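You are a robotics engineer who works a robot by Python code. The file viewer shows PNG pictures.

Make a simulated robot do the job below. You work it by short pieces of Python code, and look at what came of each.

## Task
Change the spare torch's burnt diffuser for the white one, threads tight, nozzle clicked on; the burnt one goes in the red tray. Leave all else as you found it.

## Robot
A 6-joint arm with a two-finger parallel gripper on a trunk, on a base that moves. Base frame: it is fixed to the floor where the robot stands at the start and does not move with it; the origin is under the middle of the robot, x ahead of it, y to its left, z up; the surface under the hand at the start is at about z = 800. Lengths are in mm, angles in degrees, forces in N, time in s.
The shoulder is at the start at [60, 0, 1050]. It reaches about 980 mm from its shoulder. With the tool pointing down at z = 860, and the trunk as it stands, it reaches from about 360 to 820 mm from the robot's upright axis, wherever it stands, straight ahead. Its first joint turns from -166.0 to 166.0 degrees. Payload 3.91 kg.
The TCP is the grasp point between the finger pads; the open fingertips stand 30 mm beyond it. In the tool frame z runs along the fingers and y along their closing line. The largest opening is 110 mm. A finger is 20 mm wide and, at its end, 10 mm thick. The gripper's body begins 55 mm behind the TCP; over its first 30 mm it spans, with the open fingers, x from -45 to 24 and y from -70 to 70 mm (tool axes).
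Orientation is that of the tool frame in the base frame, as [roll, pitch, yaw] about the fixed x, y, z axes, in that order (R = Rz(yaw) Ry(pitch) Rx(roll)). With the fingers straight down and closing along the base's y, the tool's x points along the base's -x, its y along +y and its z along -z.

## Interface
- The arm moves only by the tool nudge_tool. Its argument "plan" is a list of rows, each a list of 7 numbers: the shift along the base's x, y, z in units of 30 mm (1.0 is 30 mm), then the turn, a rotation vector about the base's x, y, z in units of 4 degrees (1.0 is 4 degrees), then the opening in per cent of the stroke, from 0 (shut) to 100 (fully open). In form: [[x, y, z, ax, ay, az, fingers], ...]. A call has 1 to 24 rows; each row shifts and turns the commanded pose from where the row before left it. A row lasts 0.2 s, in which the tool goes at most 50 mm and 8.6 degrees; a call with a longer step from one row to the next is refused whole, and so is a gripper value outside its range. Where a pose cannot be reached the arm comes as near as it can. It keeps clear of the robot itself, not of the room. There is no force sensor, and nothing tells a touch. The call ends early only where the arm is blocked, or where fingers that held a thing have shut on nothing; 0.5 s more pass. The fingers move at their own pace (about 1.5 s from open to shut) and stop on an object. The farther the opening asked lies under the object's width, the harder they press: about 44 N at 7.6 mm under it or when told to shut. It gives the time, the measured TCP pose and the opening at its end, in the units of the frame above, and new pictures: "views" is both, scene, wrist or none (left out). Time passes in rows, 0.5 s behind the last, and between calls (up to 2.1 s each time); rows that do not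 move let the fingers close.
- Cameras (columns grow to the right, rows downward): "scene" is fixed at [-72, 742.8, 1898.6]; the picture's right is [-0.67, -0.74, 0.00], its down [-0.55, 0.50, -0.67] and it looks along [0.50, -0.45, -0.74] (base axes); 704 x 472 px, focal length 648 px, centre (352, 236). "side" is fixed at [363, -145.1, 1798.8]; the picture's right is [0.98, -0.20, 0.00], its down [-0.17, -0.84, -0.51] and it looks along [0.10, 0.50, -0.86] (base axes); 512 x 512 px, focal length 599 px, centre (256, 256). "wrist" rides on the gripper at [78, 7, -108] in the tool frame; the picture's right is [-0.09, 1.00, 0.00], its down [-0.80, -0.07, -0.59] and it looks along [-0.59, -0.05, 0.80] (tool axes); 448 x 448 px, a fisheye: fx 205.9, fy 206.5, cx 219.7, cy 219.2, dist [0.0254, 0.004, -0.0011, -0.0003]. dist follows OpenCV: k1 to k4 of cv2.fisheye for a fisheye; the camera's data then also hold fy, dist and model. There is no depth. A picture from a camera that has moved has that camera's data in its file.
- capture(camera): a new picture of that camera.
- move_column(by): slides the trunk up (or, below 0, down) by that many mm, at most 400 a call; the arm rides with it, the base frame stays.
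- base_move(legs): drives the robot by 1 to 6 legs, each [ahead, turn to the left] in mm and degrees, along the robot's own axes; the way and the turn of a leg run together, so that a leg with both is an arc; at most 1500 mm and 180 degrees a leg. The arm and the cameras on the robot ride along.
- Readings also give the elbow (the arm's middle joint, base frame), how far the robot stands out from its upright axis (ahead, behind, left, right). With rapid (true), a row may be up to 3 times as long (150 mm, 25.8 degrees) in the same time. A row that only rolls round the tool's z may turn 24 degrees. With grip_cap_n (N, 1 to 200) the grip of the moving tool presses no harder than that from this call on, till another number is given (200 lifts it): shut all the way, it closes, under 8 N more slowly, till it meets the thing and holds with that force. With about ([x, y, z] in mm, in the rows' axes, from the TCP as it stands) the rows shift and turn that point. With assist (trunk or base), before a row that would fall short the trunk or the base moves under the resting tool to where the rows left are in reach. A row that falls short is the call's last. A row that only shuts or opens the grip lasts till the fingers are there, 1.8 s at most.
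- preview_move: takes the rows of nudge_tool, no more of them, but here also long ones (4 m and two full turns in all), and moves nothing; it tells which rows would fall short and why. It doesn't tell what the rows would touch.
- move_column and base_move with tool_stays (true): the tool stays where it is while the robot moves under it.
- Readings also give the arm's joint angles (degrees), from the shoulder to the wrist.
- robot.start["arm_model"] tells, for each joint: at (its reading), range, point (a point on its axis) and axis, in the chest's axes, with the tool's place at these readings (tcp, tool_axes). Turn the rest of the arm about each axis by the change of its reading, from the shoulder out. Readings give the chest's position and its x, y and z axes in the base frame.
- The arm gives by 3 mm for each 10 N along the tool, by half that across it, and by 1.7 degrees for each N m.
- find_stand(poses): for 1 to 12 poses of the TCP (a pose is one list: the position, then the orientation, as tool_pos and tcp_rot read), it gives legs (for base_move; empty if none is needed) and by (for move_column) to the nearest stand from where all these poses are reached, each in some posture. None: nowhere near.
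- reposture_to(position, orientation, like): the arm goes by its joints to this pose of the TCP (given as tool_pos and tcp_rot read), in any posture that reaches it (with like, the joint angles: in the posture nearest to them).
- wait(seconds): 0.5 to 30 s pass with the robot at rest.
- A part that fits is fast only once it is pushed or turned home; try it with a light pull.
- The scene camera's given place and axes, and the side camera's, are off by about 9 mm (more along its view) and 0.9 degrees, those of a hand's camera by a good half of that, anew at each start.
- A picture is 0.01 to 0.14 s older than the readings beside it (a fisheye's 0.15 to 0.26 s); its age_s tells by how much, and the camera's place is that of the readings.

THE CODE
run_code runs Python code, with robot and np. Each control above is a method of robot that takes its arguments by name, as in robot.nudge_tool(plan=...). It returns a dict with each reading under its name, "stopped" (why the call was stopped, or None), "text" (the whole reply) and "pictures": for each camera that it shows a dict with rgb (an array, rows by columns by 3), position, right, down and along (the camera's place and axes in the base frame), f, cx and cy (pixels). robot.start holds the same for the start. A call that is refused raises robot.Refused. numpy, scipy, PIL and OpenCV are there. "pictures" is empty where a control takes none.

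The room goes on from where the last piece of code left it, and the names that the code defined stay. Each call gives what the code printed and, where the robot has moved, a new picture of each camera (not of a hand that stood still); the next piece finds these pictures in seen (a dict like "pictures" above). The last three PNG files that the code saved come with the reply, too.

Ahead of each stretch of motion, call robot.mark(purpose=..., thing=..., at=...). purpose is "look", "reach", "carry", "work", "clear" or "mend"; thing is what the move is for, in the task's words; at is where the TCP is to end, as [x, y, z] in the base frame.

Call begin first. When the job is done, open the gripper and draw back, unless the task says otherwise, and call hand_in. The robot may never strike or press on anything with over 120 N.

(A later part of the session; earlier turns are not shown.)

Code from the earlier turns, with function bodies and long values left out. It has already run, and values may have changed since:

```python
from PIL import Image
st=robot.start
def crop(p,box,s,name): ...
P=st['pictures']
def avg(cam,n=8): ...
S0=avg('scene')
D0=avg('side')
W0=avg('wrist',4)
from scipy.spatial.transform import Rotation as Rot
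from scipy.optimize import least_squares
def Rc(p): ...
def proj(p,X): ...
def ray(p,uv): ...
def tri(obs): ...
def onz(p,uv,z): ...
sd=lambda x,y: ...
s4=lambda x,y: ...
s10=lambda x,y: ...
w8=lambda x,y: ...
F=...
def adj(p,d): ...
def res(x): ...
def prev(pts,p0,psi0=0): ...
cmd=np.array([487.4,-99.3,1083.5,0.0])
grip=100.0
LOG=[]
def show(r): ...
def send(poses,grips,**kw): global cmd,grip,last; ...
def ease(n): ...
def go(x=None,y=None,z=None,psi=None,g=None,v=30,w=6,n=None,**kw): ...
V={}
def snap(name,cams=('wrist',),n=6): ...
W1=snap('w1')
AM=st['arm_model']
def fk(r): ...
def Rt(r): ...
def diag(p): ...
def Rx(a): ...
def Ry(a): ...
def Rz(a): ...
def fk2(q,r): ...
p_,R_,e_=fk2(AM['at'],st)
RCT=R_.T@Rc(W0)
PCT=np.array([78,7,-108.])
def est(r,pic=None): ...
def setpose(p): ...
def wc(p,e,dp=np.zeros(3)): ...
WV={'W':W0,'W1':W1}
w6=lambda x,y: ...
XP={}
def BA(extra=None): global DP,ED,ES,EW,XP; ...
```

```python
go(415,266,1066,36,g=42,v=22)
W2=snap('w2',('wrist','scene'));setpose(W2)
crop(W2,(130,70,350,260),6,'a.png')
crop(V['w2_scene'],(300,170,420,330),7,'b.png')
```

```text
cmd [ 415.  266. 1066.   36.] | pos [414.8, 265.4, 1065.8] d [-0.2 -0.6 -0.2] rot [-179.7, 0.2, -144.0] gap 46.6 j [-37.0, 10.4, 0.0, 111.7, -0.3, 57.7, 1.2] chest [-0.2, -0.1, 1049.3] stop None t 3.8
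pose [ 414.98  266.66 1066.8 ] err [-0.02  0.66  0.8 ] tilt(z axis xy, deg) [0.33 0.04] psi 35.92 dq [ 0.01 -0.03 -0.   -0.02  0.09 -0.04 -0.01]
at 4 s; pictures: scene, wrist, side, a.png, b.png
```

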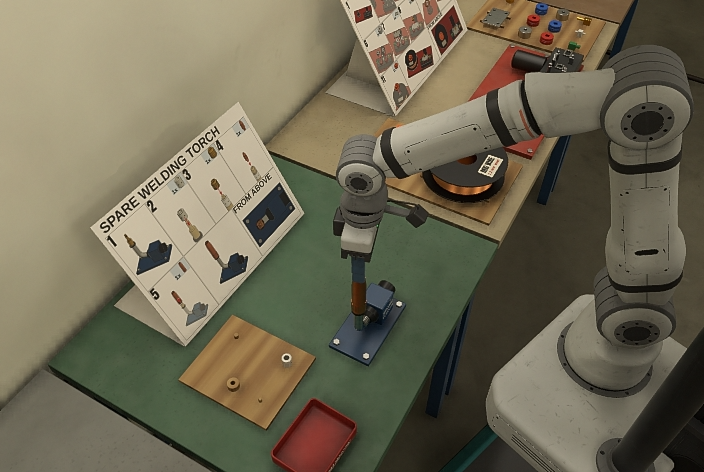

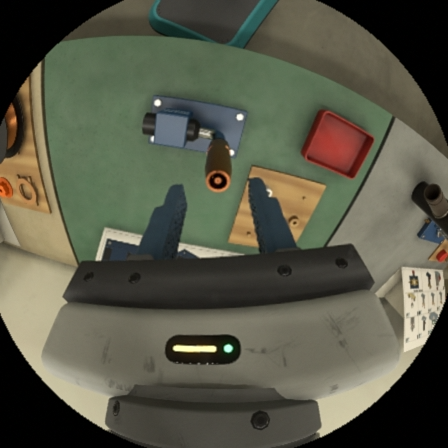

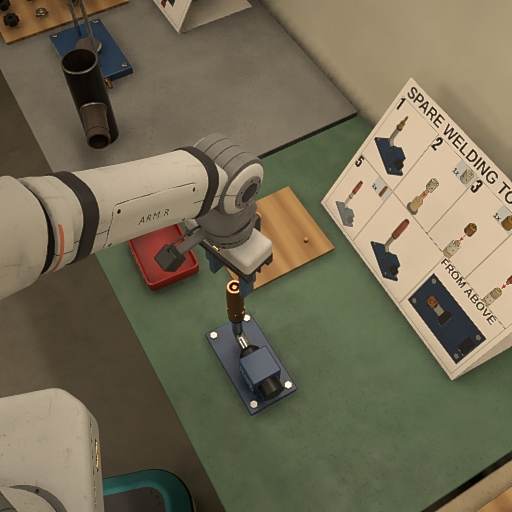

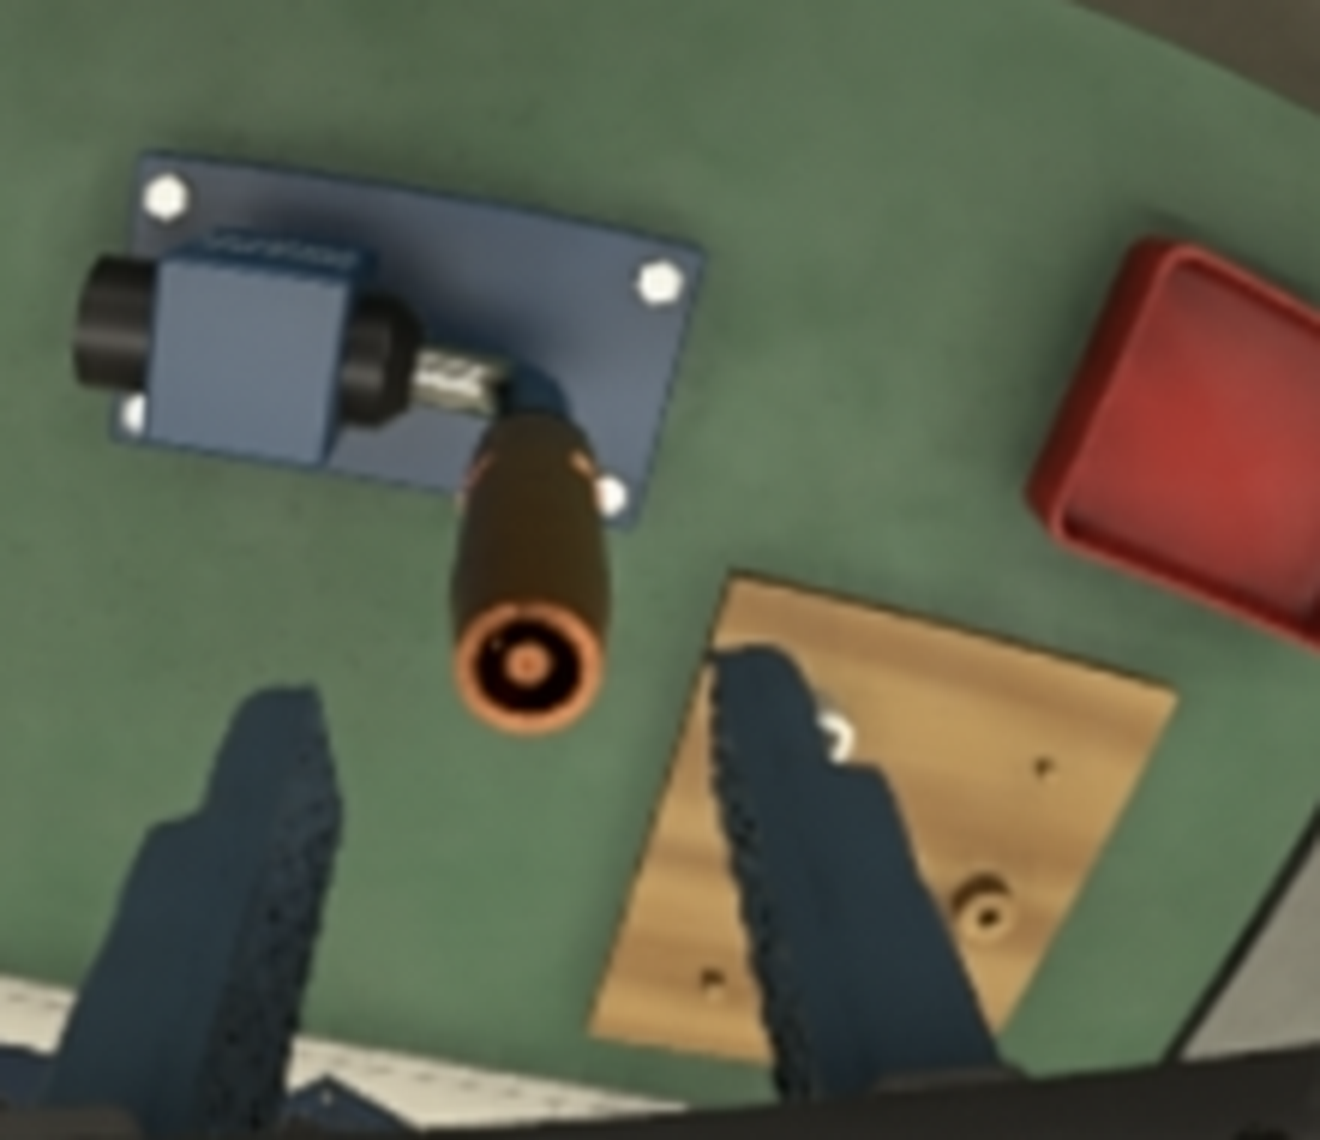

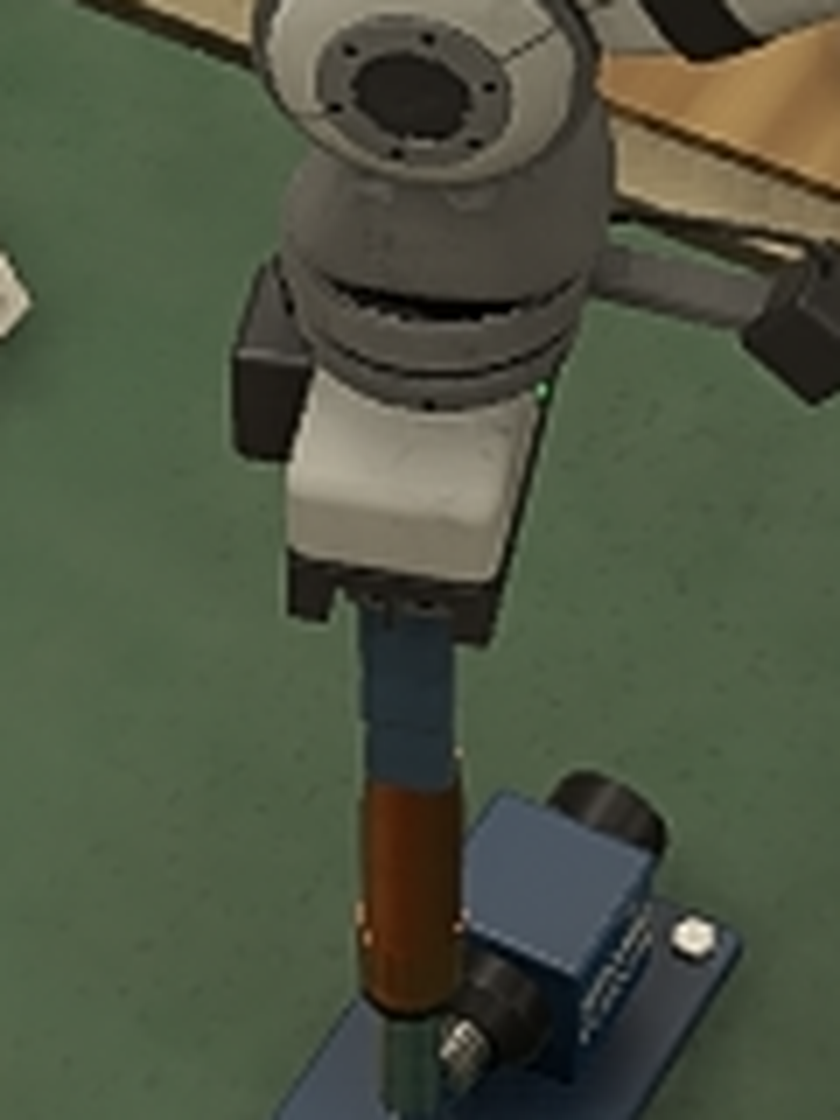

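```python
WV['W2']=W2
def addf(v,box,s,**k):
    for n,uv in k.items(): F.setdefault(n,{})[v]=(box[0]+uv[0]/s,box[1]+uv[1]/s)
addf('W2',(130,70),6,b3=(166,196),b2=(659,283),b1=(606,495),noz=(528,667),c2=(731,573),c3=(1179,693),c1=(589,1034),sock=(988,916),pegS=(1047,772),pegB=(713,989))
BA()
from PIL import ImageDraw
def over(p,cam,box,s,name,lines=(),pts=(),gain=1.0):
    a=np.clip(255*(np.asarray(p['rgb'])/255.)**(1/gain),0,255)
    im=Image.fromarray(a.astype(np.uint8)).crop(box);im=im.resize((int(im.width*s),int(im.height*s)),Image.BICUBIC);d=ImageDraw.Draw(im)
    cols=['red','cyan','yellow','magenta','lime','white']
    for i,L in enumerate(lines):
        uv=(proj(cam,L)-box[:2])*s; d.line([tuple(u) for u in uv],fill=cols[i%6],width=1)
    for X in pts:
        u=(proj(cam,X)[0]-box[:2])*s; d.line([u[0]-6,u[1],u[0]+6,u[1]],fill='cyan');d.line([u[0],u[1]-6,u[0],u[1]+6],fill='cyan')
    if name: im.save(name)
    return im
def dens(L,n=8):
    L=np.array(L,float);return np.concatenate([np.linspace(a,b,n) for a,b in zip(L[:-1],L[1:])])
def fingers(p,gap=None):
    gap=p['read']['finger_gap'] if gap is None else gap;o=[]
    for s in(-1,1):
        y=s*gap/2;y2=y+s*10
        L=dens([[10,y,-30],[10,y,30],[-10,y,30],[-10,y,-30],[-10,y,30],[-10,y2,30],[10,y2,30],[10,y,30]])
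        o.append(p['tp']+L@p['tR'].T)
    return o
def circ(c,r,z=None):
    t=np.linspace(0,2*np.pi,41);return np.c_[c[0]+r*np.cos(t),c[1]+r*np.sin(t),0*t+(c[2] if z is None else z)]
over(W2,wc(W2,EW),(150,150,290,260),9,'a.png',fingers(W2),gain=1.6)
snap('w2',('side',))
over(V['w2_scene'],adj(S0,ES),(330,240,390,320),12,'b.png',fingers(W2),gain=1.5)
over(V['w2_side'],adj(D0,ED),(205,250,285,330),12,'c.png',fingers(W2),gain=1.5)
```

```text
S rms 0.08 []
D rms 0.17 []
W rms 0.17 []
W1 rms 0.22 [('pegS', array([-0.04,  0.66]))]
W2 rms 0.23 [('c2', array([0.65, 0.1 ]))]
ES [-12.05   1.07   7.45   0.45   0.57  -0.11] 
ED [  3.49   3.51 -16.72   0.18   0.23  -0.62] 
EW [-0.94  1.22 -0.44 -0.07 -0.17  0.87] [2.59 2.51 2.97 0.12 0.18 0.29]
noz [ 417.17  266.54 1013.28] [3.06 2.91 3.21]
b1 [439.59 303.9  819.27] [3.47 3.27 3.8 ]
b2 [376.85 283.51 819.29] [3.11 2.97 3.81]
b3 [419.85 149.77 819.26] [3.07 2.81 3.81]
b4 [482.37 169.72 819.28] [3.43 3.14 3.81]
white [468.96 403.61 834.45] [3.88 3.71 3.8 ]
sock [497.95 507.38 827.  ] [4.31 4.23 3.83]
pegB [582.35 440.41 821.18] [4.57 4.29 3.88]
pegS [440.95 489.12 820.16] [4.   3.96 3.86]
c1 [631.94 414.93 813.03] [4.79 4.4  3.86]
c2 [442.47 353.72 813.02] [3.61 3.48 3.86]
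c3 [391.01 514.31 813.04] [3.87 3.92 3.86]
c4 [580.03 576.09 813.01] [4.98 4.86 3.86]
at 4 s; pictures: a.png, b.png, c.png
```

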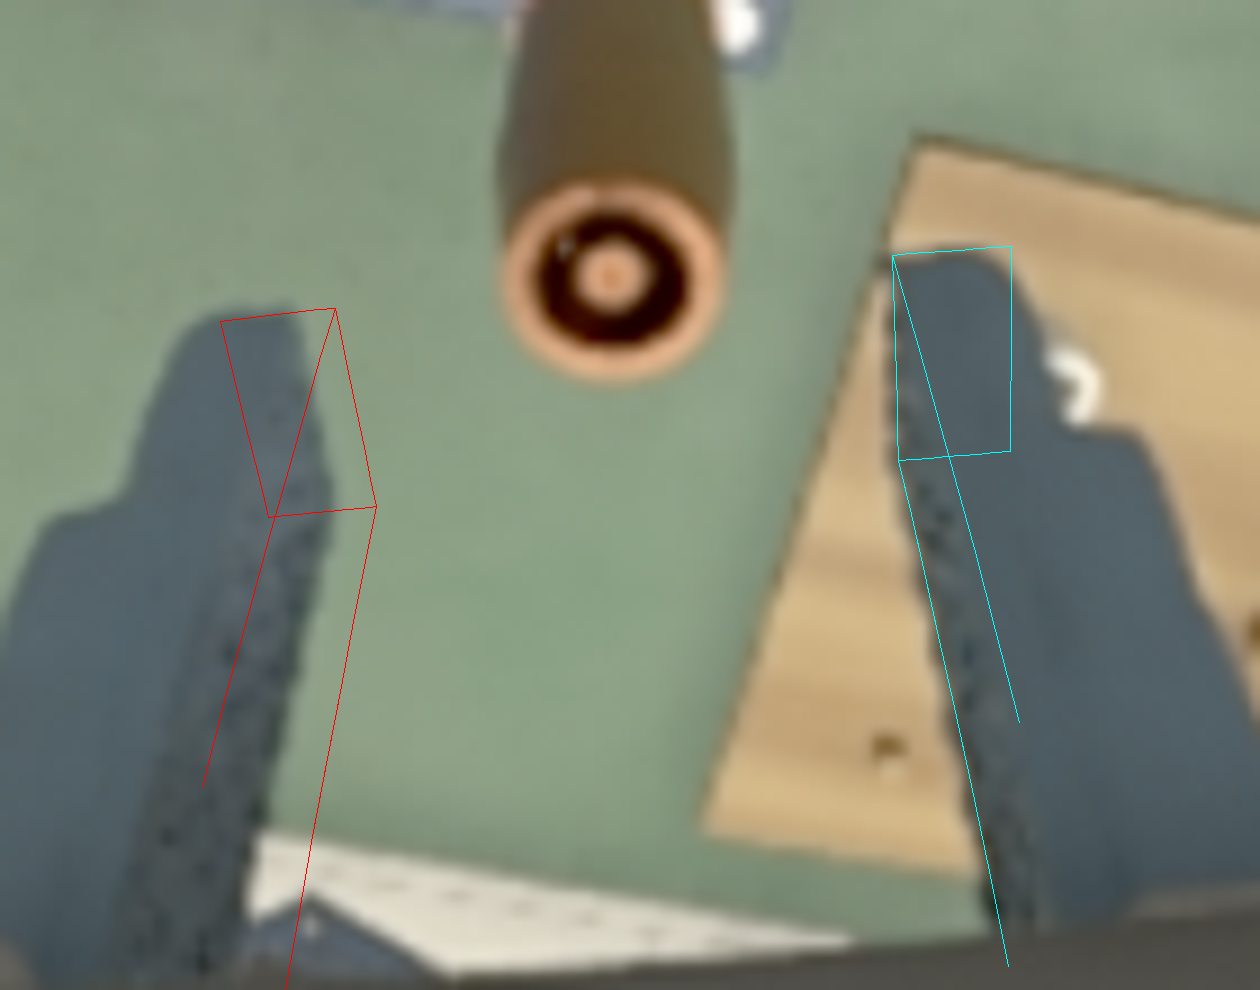

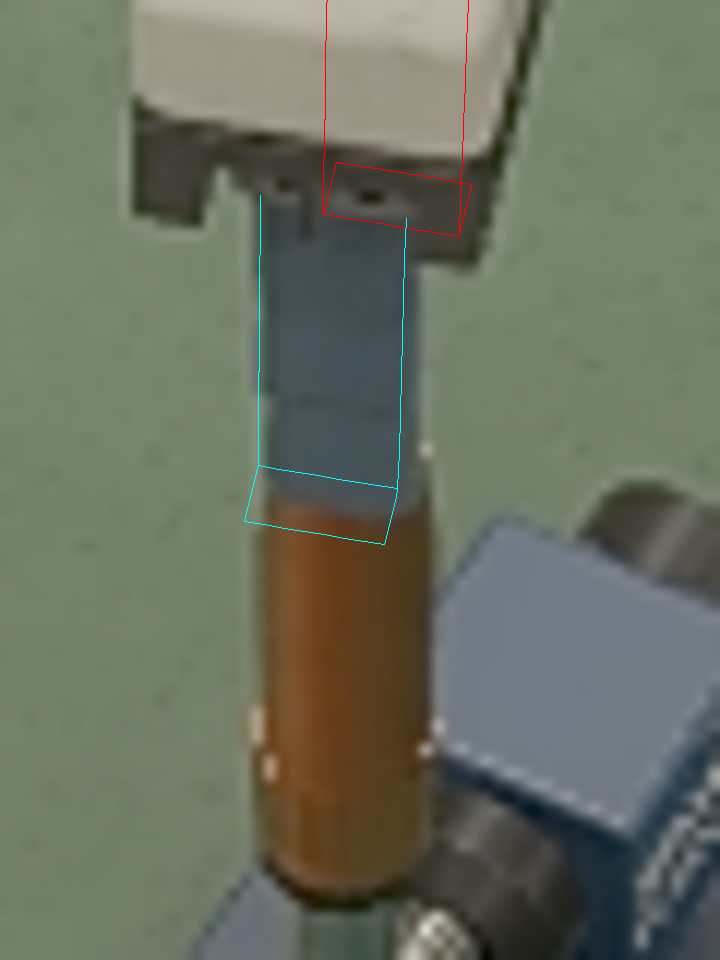

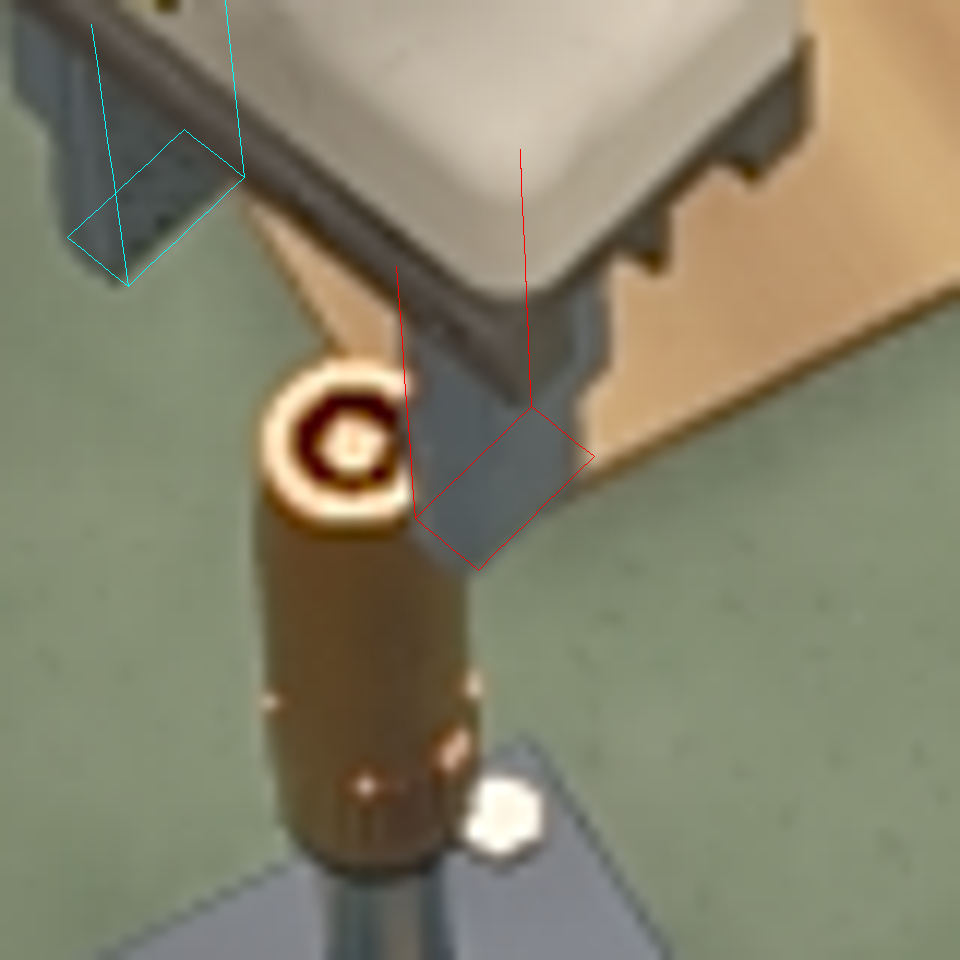

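```python
def hcat(ims,name):
    o=Image.new('RGB',(sum(i.width for i in ims),max(i.height for i in ims)));x=0
    for i in ims:o.paste(i,(x,0));x+=i.width
    o.save(name)
hcat([over(W0,wc(W0,EW),(105,170,165,260),10,None,fingers(W0),gain=1.8),over(W0,wc(W0,EW),(275,165,335,255),10,None,fingers(W0),gain=1.8)],'a.png')
hcat([over(W1,wc(W1,EW),(130,170,190,260),10,None,fingers(W1),gain=1.8),over(W1,wc(W1,EW),(250,165,310,255),10,None,fingers(W1),gain=1.8)],'b.png')
```

```text
at 4 s; pictures: a.png, b.png
```

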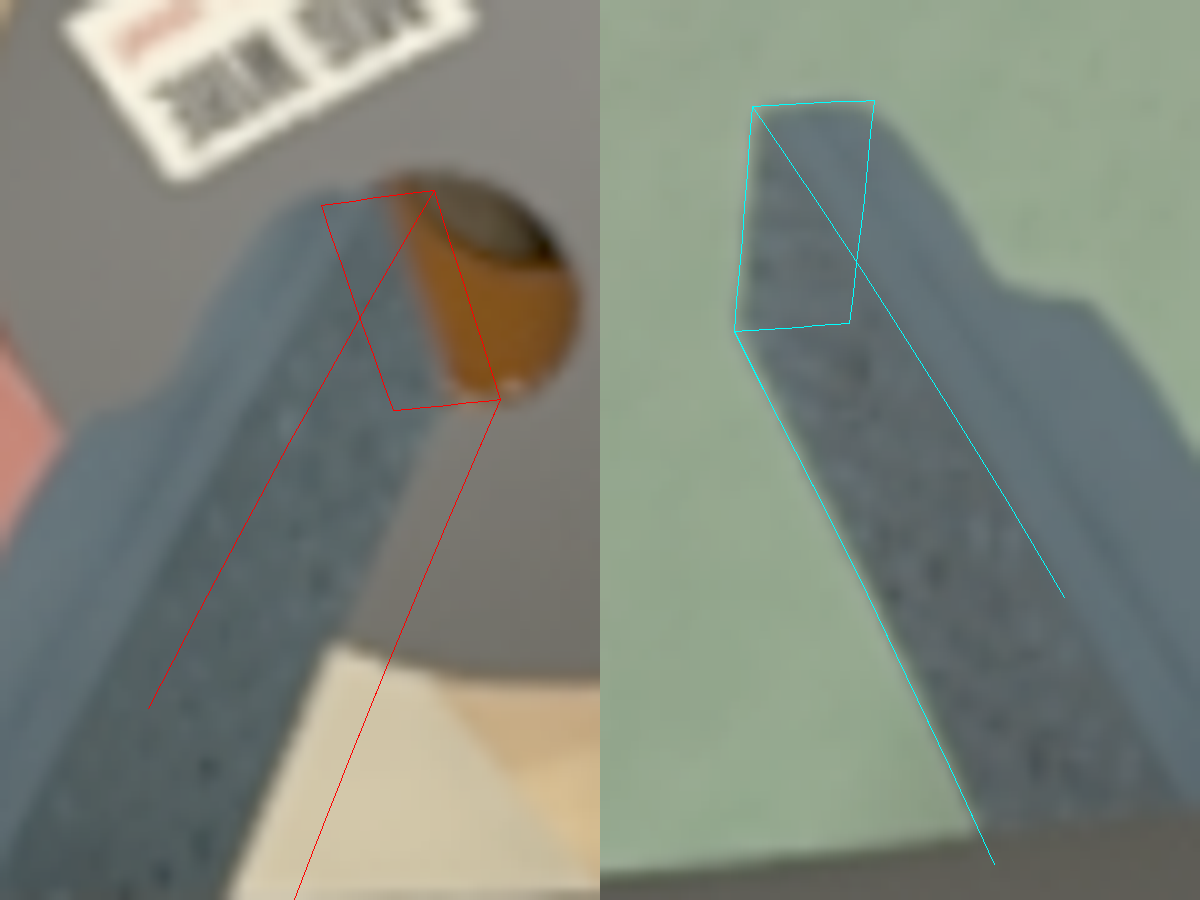

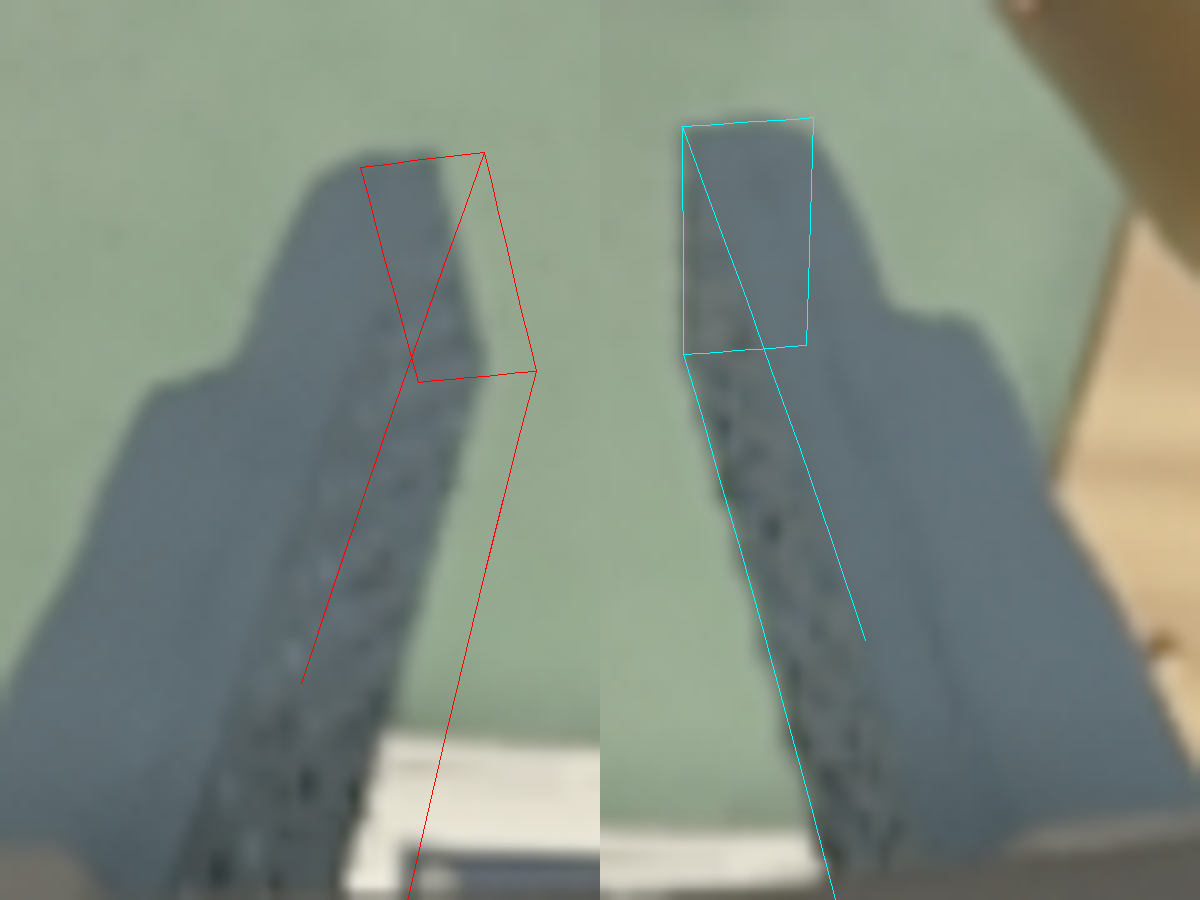

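```python
FO=[] # gap, sx, sy, uv
def fo(gap,box,s,sy,near,far):
    for sx,uv in((1,near),(-1,far)):FO.append((gap,sx,sy,np.array(box)+np.array(uv)/s))
fo(110,(105,170),10,-1,(378,183),(449,392));fo(110,(275,165),10,1,(160,106),(143,330))
fo(60.4,(130,170),10,-1,(435,149),(488,364));fo(60.4,(250,165),10,1,(78,122),(80,350))
fo(46.4,(150,150),9,-1,(293,304),(334,499));fo(46.4,(150,150),9,1,(884,252),(888,456))
IDP=dict(W0);IDP['tp']=np.zeros(3);IDP['tR']=np.eye(3)
def fres(e,pr=False):
    c=wc(IDP,e);uv=np.array([f[3] for f in FO])
    def g(n): return np.r_[((proj(c,[[sx*(10+n[1]),sy*(gap/2+n[0]),30+n[2]] for gap,sx,sy,_ in FO])-uv)/0.4).ravel(),n/np.array([1,.7,.7])]
    r0=g(np.zeros(3));J=np.array([g(v)-r0 for v in np.eye(3)]).T;n=-np.linalg.lstsq(J,r0,rcond=None)[0]
    if pr:print('n',n,g(n)*0.4)
    return r0+J@n
BA(lambda d,e:fres(e));fres(EW,True)
N=XP['noz']
L=[circ(N,10.5),circ(N,12.5,N[2]-20),circ(N,12.5,N[2]-84)]
hcat([over(W2,wc(W2,EW,DP['W2']),(190,120,250,200),10,None,L),over(W1,wc(W1,EW,DP['W1']),(275,130,340,210),10,None,L)],'a.png')
hcat([over(S0,adj(S0,ES),(335,260,385,340),12,None,L),over(D0,adj(D0,ED),(210,270,260,350),12,None,L)],'b.png')
```

```text
S rms 0.07 []
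D rms 0.17 []
W rms 0.17 []
W1 rms 0.22 [('pegS', array([-0.04,  0.66]))]
W2 rms 0.24 [('c2', array([0.69, 0.07]))]
ES [-14.98   3.35   7.78   0.51   0.6    0.17] 
ED [  6.53   4.44 -17.8    0.19   0.21  -0.34] 
EW [-3.92  2.6   3.69 -0.08 -0.19  0.58] [0.72 0.42 1.27 0.12 0.18 0.12]
noz [ 418.65  269.95 1008.39] [0.86 0.58 1.66]
b1 [441.03 307.71 813.17] [1.26 0.96 2.  ]
b2 [378.06 286.9  813.19] [1.09 0.86 2.  ]
b3 [421.95 152.67 813.15] [1.09 0.69 2.  ]
b4 [484.69 173.05 813.17] [1.26 0.8  2.  ]
white [470.04 408.05 828.54] [1.45 1.24 2.13]
sock [498.69 512.51 821.12] [1.64 1.59 2.2 ]
pegB [583.85 445.63 815.22] [1.84 1.46 2.22]
pegS [441.49 493.88 814.23] [1.48 1.51 2.22]
c1 [633.8  420.26 807.03] [2.02 1.46 2.16]
c2 [443.63 357.82 807.02] [1.37 1.19 2.16]
c3 [391.18 518.95 807.04] [1.4  1.56 2.17]
c4 [580.86 582.   807.02] [2.03 1.96 2.17]
n [ 0.75 -0.39 -0.15] [ 0.09  0.43 -0.24  0.24 -0.17 -0.38 -0.4  -0.38 -0.02  0.01 -0.08  0.19  0.09 -0.05 -0.07 -0.15  0.07  0.1   0.24  0.34  0.05 -0.17  0.26 -0.13
  0.3  -0.23 -0.09]
at 4 s; pictures: a.png, b.png
```

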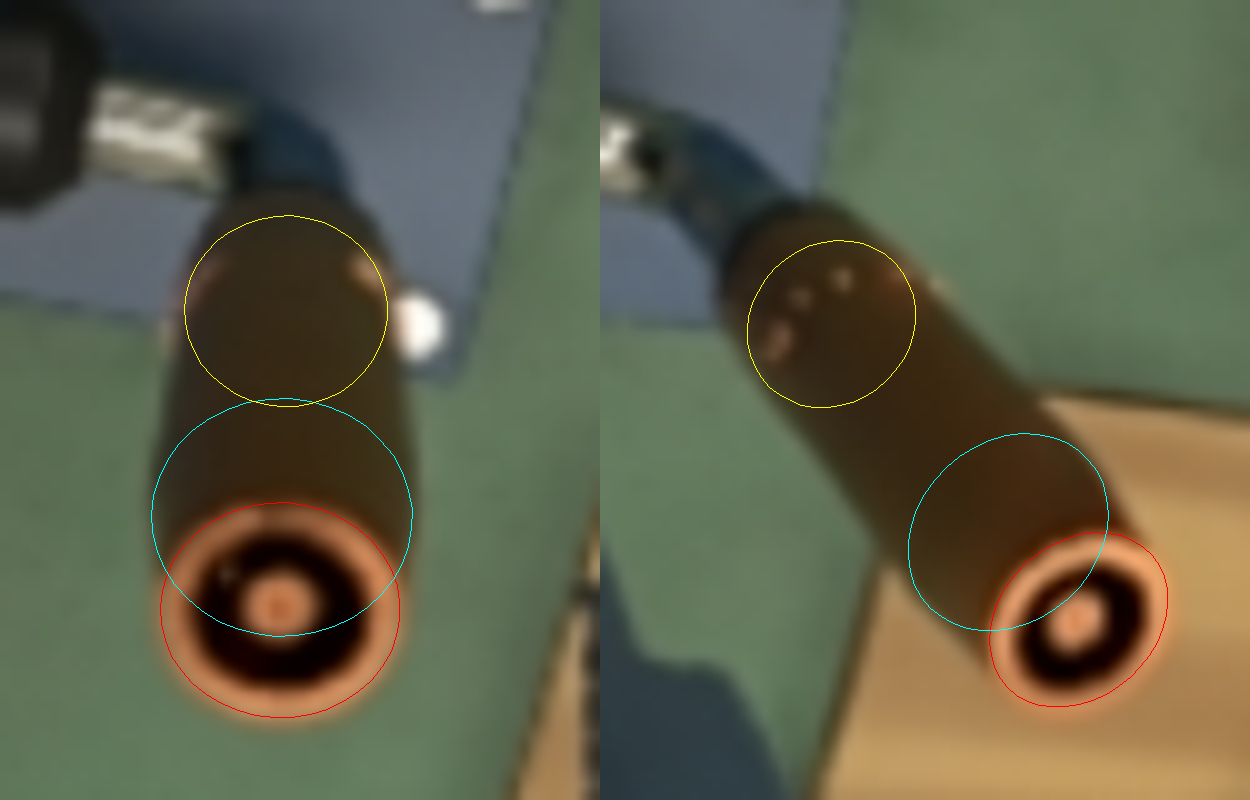

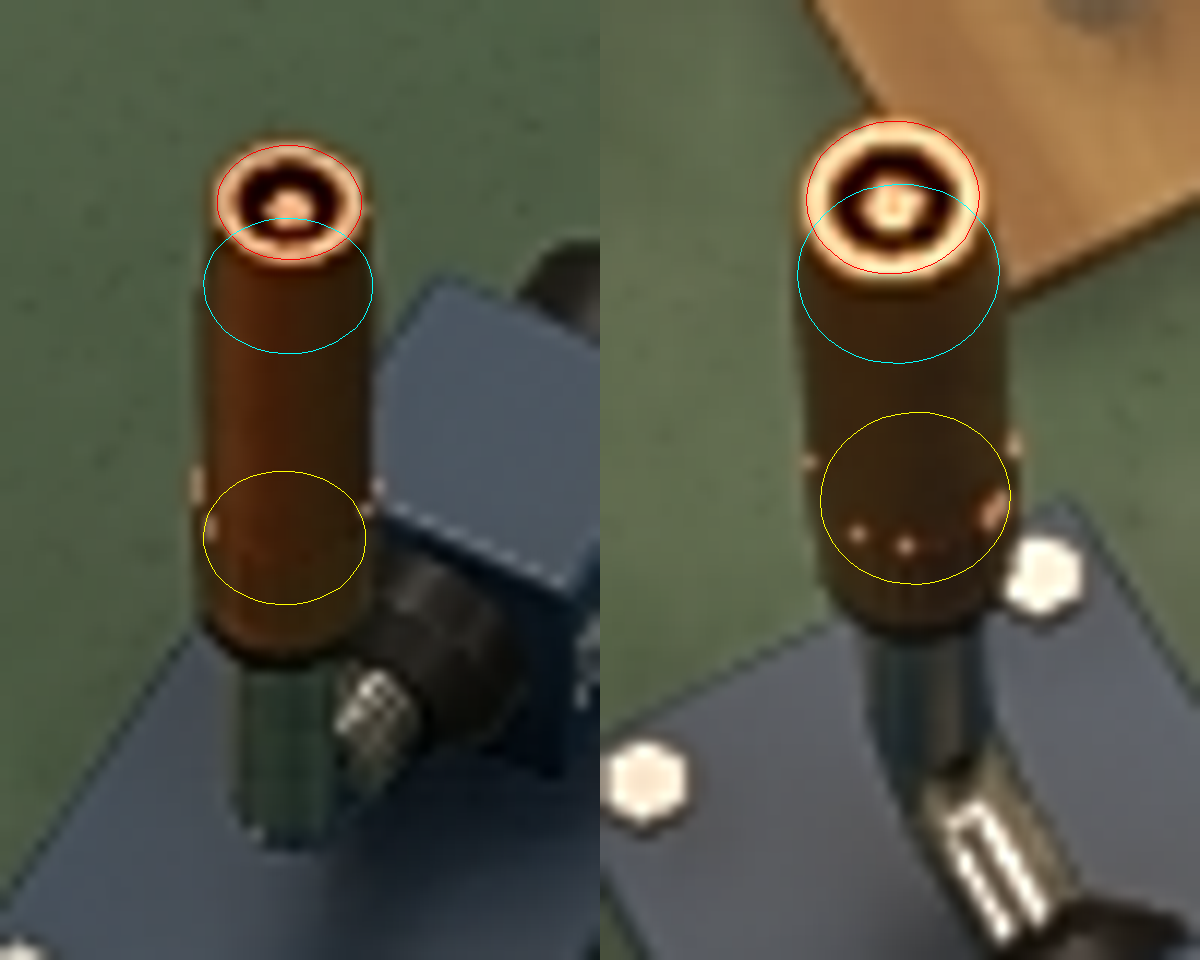

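```python
def path(wps,g=None,v=30,w=6,nmin=1,**kw):
    # smooth polyline through waypoints (x,y,z,psi)
    pts=np.array([cmd]+[np.array(q,float) for q in wps]);d=np.diff(pts,axis=0)
    c=np.r_[0,np.cumsum(np.maximum(np.linalg.norm(d[:,:3],axis=1)/v,np.abs(d[:,3])/w))];n=int(max(nmin,np.ceil(c[-1])))
    s=ease(n)*c[-1];Q=np.array([np.interp(s,c,pts[:,i]) for i in range(4)]).T
    return send(list(Q),[grip if g is None else g]*n,**kw)
robot.mark(purpose='reach',thing='nozzle',at=[418.6,269.8,986])
path([[418.6,269.8,1040,36],[418.6,269.8,986,36]],v=14)
W3=snap('w3',('wrist','scene','side'));setpose(W3)
L=[circ(N,10.8),circ(N,13.3,N[2]-20),circ(N,13.3,N[2]-95)]
over(W3,wc(W3,EW),(150,130,300,290),7,'a.png',fingers(W3)+L,gain=1.4)
hcat([over(V['w3_scene'],adj(S0,ES),(335,270,385,350),12,None,fingers(W3),gain=1.4),over(V['w3_side'],adj(D0,ED),(210,270,270,350),12,None,fingers(W3),gain=1.4)],'b.png')
```

```text
cmd [418.6 269.8 986.   36. ] | pos [418.5, 270.7, 985.8] d [-0.1  0.9 -0.2] rot [-179.8, 0.2, -144.1] gap 46.6 j [-37.1, 17.5, 0.0, 116.4, -0.3, 45.9, 1.4] chest [-0.2, 0.1, 1049.3] stop None t 5.5
pose [419.16 271.2  985.19] err [ 0.56  1.4  -0.81] tilt(z axis xy, deg) [ 0.27 -0.02] psi 35.91 dq [-0.01 -0.01 -0.    0.01  0.04 -0.   -0.02]
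at 5 s; pictures: scene, wrist, side, a.png, b.png
```

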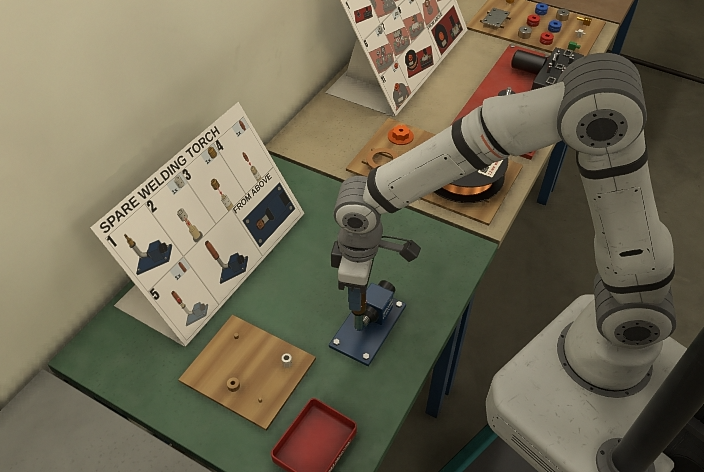

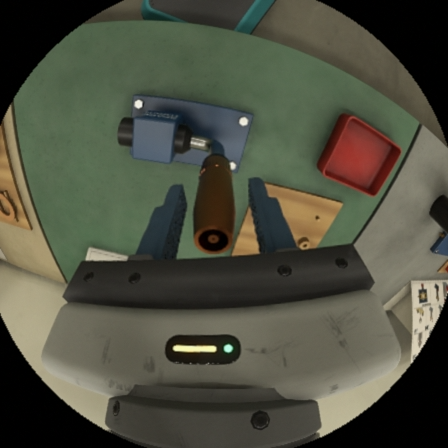

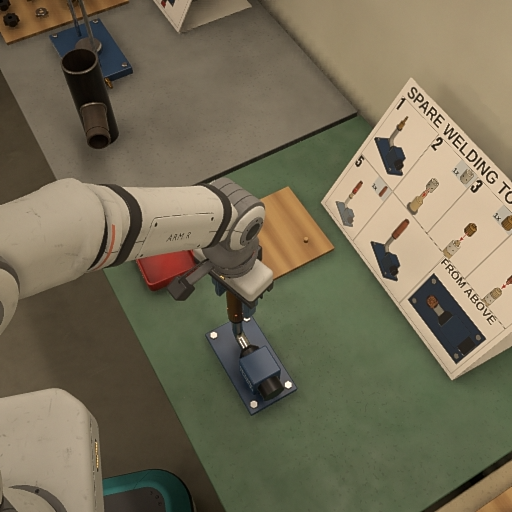

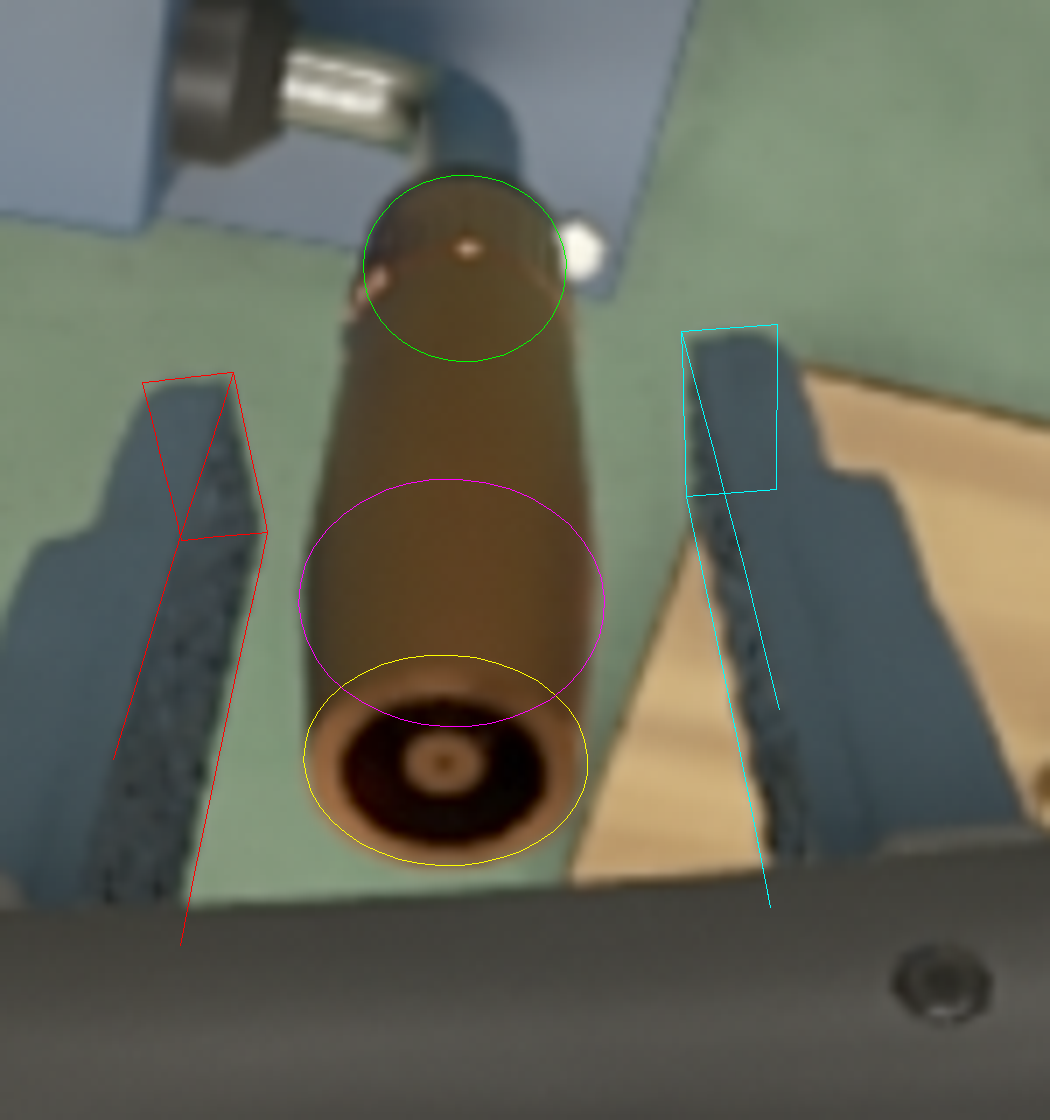

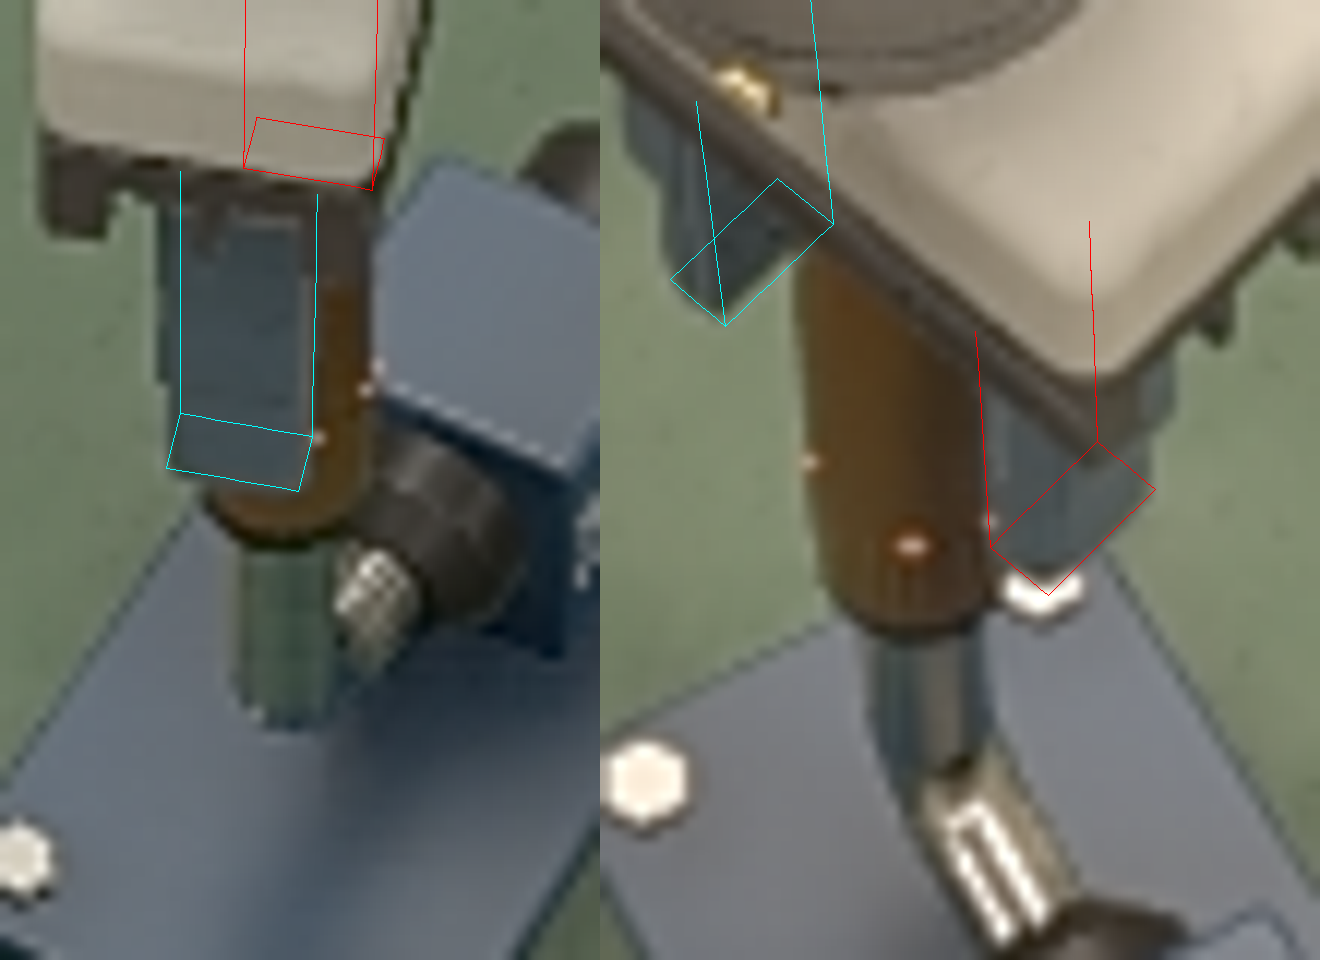

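```python
def now(name,cams=('wrist',),n=5):
    p=snap(name,cams,n);setpose(p);return p
send([np.array([418.3,268.9,986,36])]*2,[35,0])
W4=now('w4')
crop(W3,(120,85,360,265),5,'a.png')
over(W4,wc(W4,EW),(150,130,300,290),7,'b.png',fingers(W4)+L,gain=1.4)
```

```text
cmd [418.3 268.9 986.   36. ] | pos [418.8, 270.0, 985.4] d [ 0.5  1.1 -0.6] rot [-179.8, 0.2, -144.1] gap 25.2 j [-37.0, 17.3, 0.0, 116.6, -0.2, 45.9, 1.2] chest [-0.2, 0.1, 1049.3] stop None t 6.5
pose [418.76 269.94 985.83] err [ 0.46  1.04 -0.17] tilt(z axis xy, deg) [0.26 0.04] psi 35.91 dq [ 0.01 -0.01  0.   -0.01  0.03 -0.02 -0.  ]
at 7 s; pictures: scene, wrist, side, a.png, b.png
```

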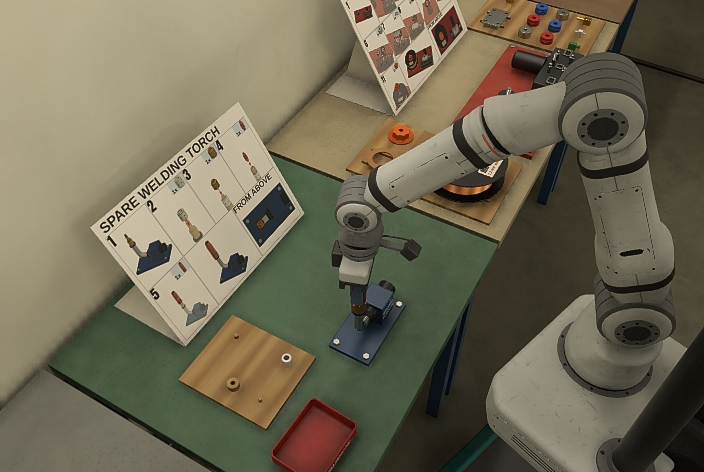

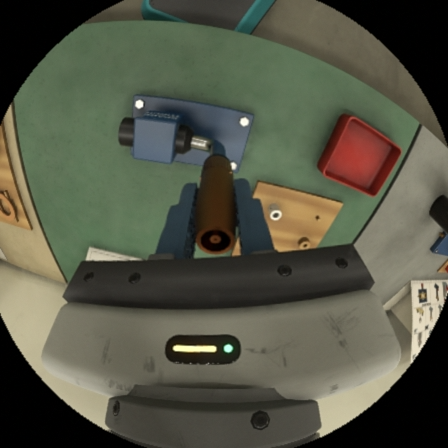

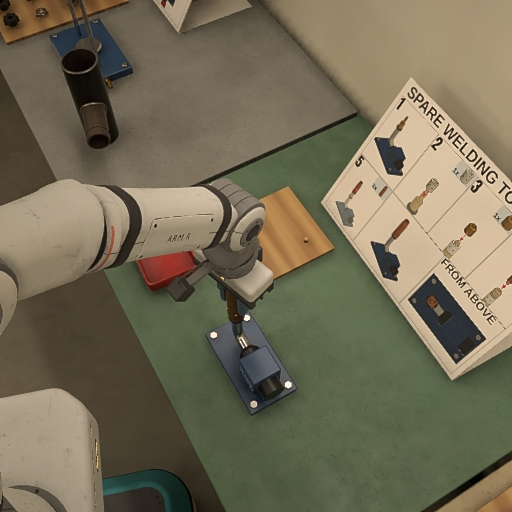

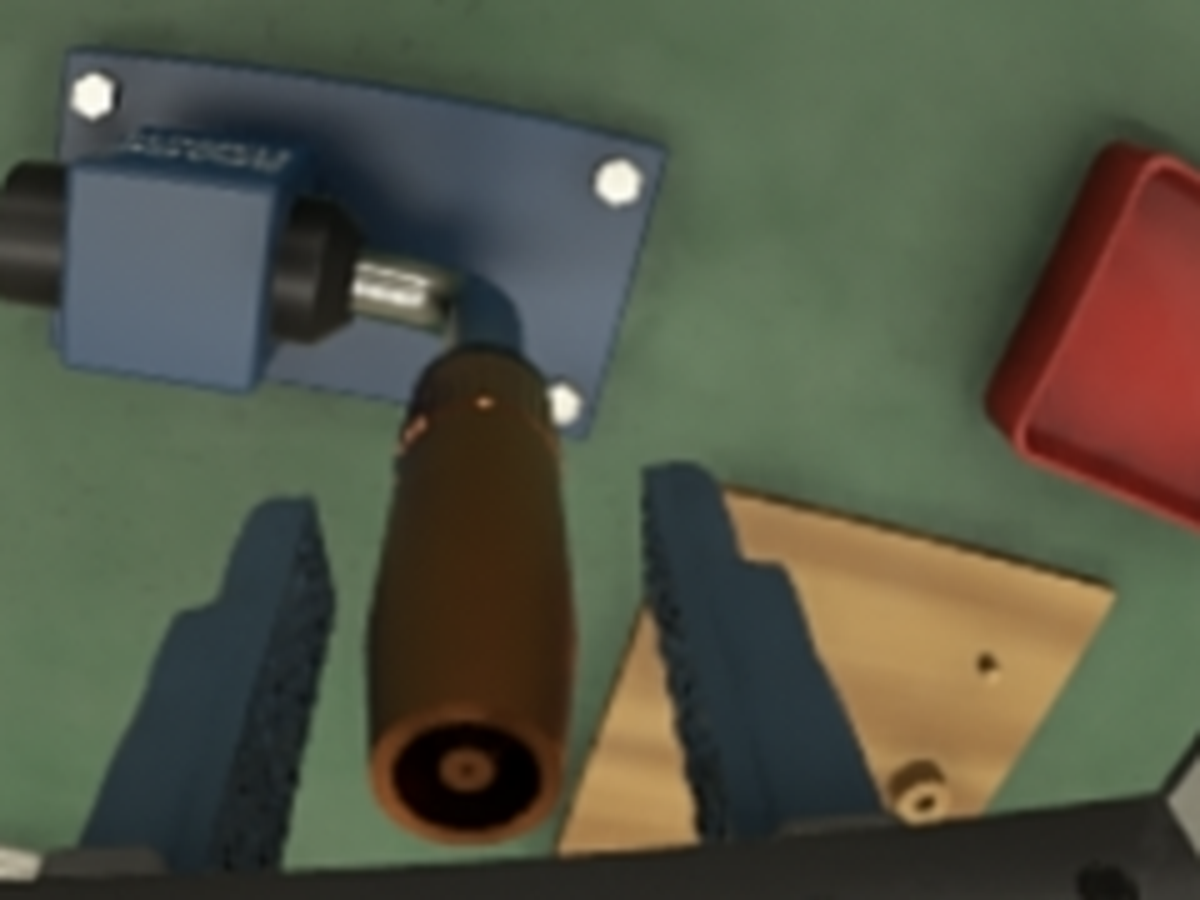

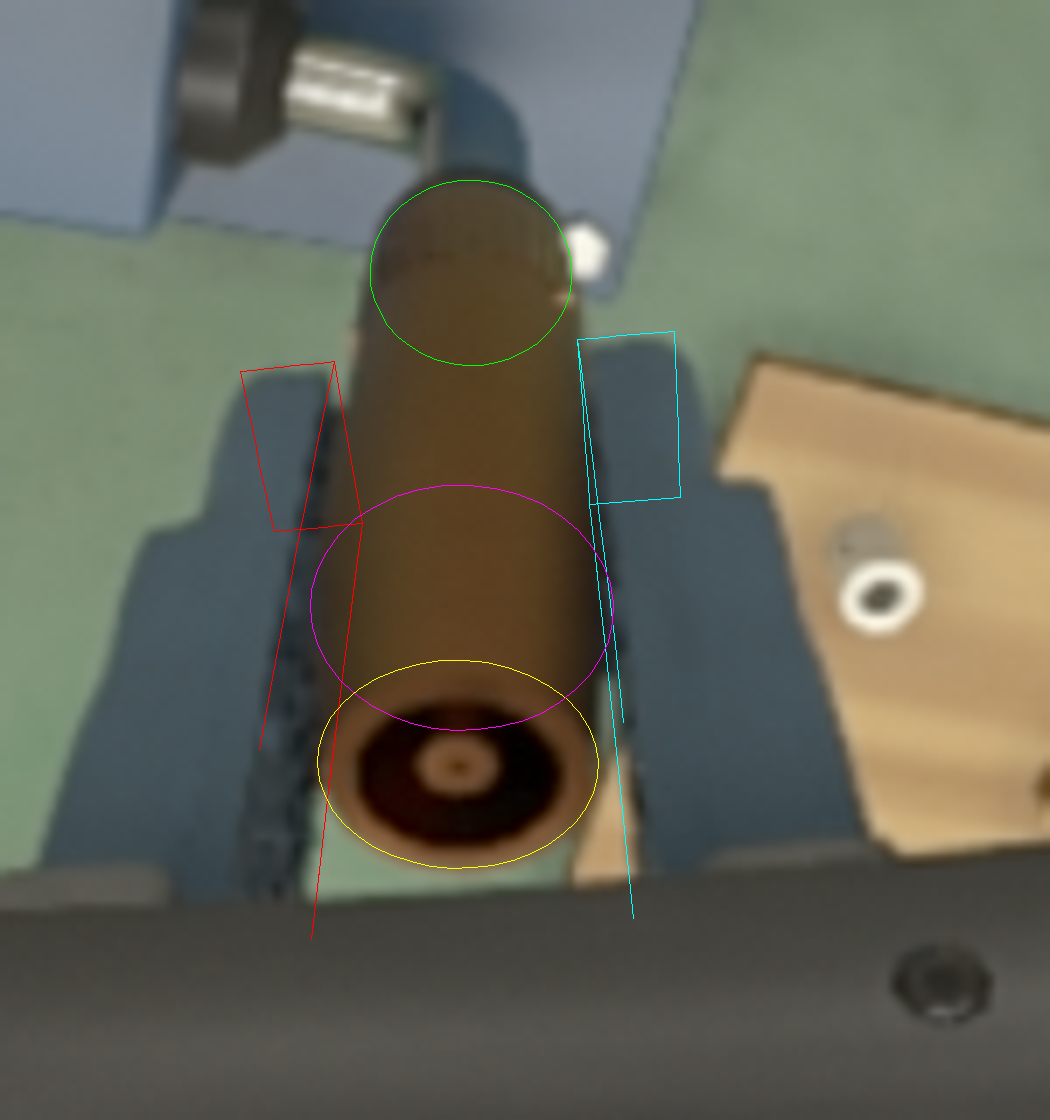

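```python
WV['W3']=W3;WV['W4']=W4
addf('W3',(120,85),5,b3=(93,95),b2=(618,182),c3=(1116,592),sock=(924,803),pegS=(991,673))
addf('W3',(150,130),7,noz=(444,769))
addf('W4',(150,130),7,noz=(459,772),white=(881,597),c2=(758,354))
robot.mark(purpose='work',thing='nozzle',at=[418.6,269.8,1095])
go(418.5,269.3,1004,n=6)
W5=now('w5')
over(W5,wc(W5,EW),(150,130,300,290),7,'b.png',fingers(W5)+L,gain=1.4)
```

```text
cmd [ 418.5  269.3 1004.    36. ] | pos [419.5, 270.5, 1002.1] d [ 1.   1.2 -1.9] rot [-179.9, 0.4, -144.0] gap 25.3 j [-37.0, 15.9, 0.0, 115.6, -0.2, 48.0, 1.1] chest [0.1, 0.3, 1049.2] stop None t 7.9
pose [ 419.86  271.18 1001.75] err [ 1.36  1.88 -2.25] tilt(z axis xy, deg) [0.47 0.23] psi 36.03 dq [-0.02 -0.02  0.   -0.01  0.07 -0.01 -0.03]
at 8 s; pictures: scene, wrist, side, b.png
```

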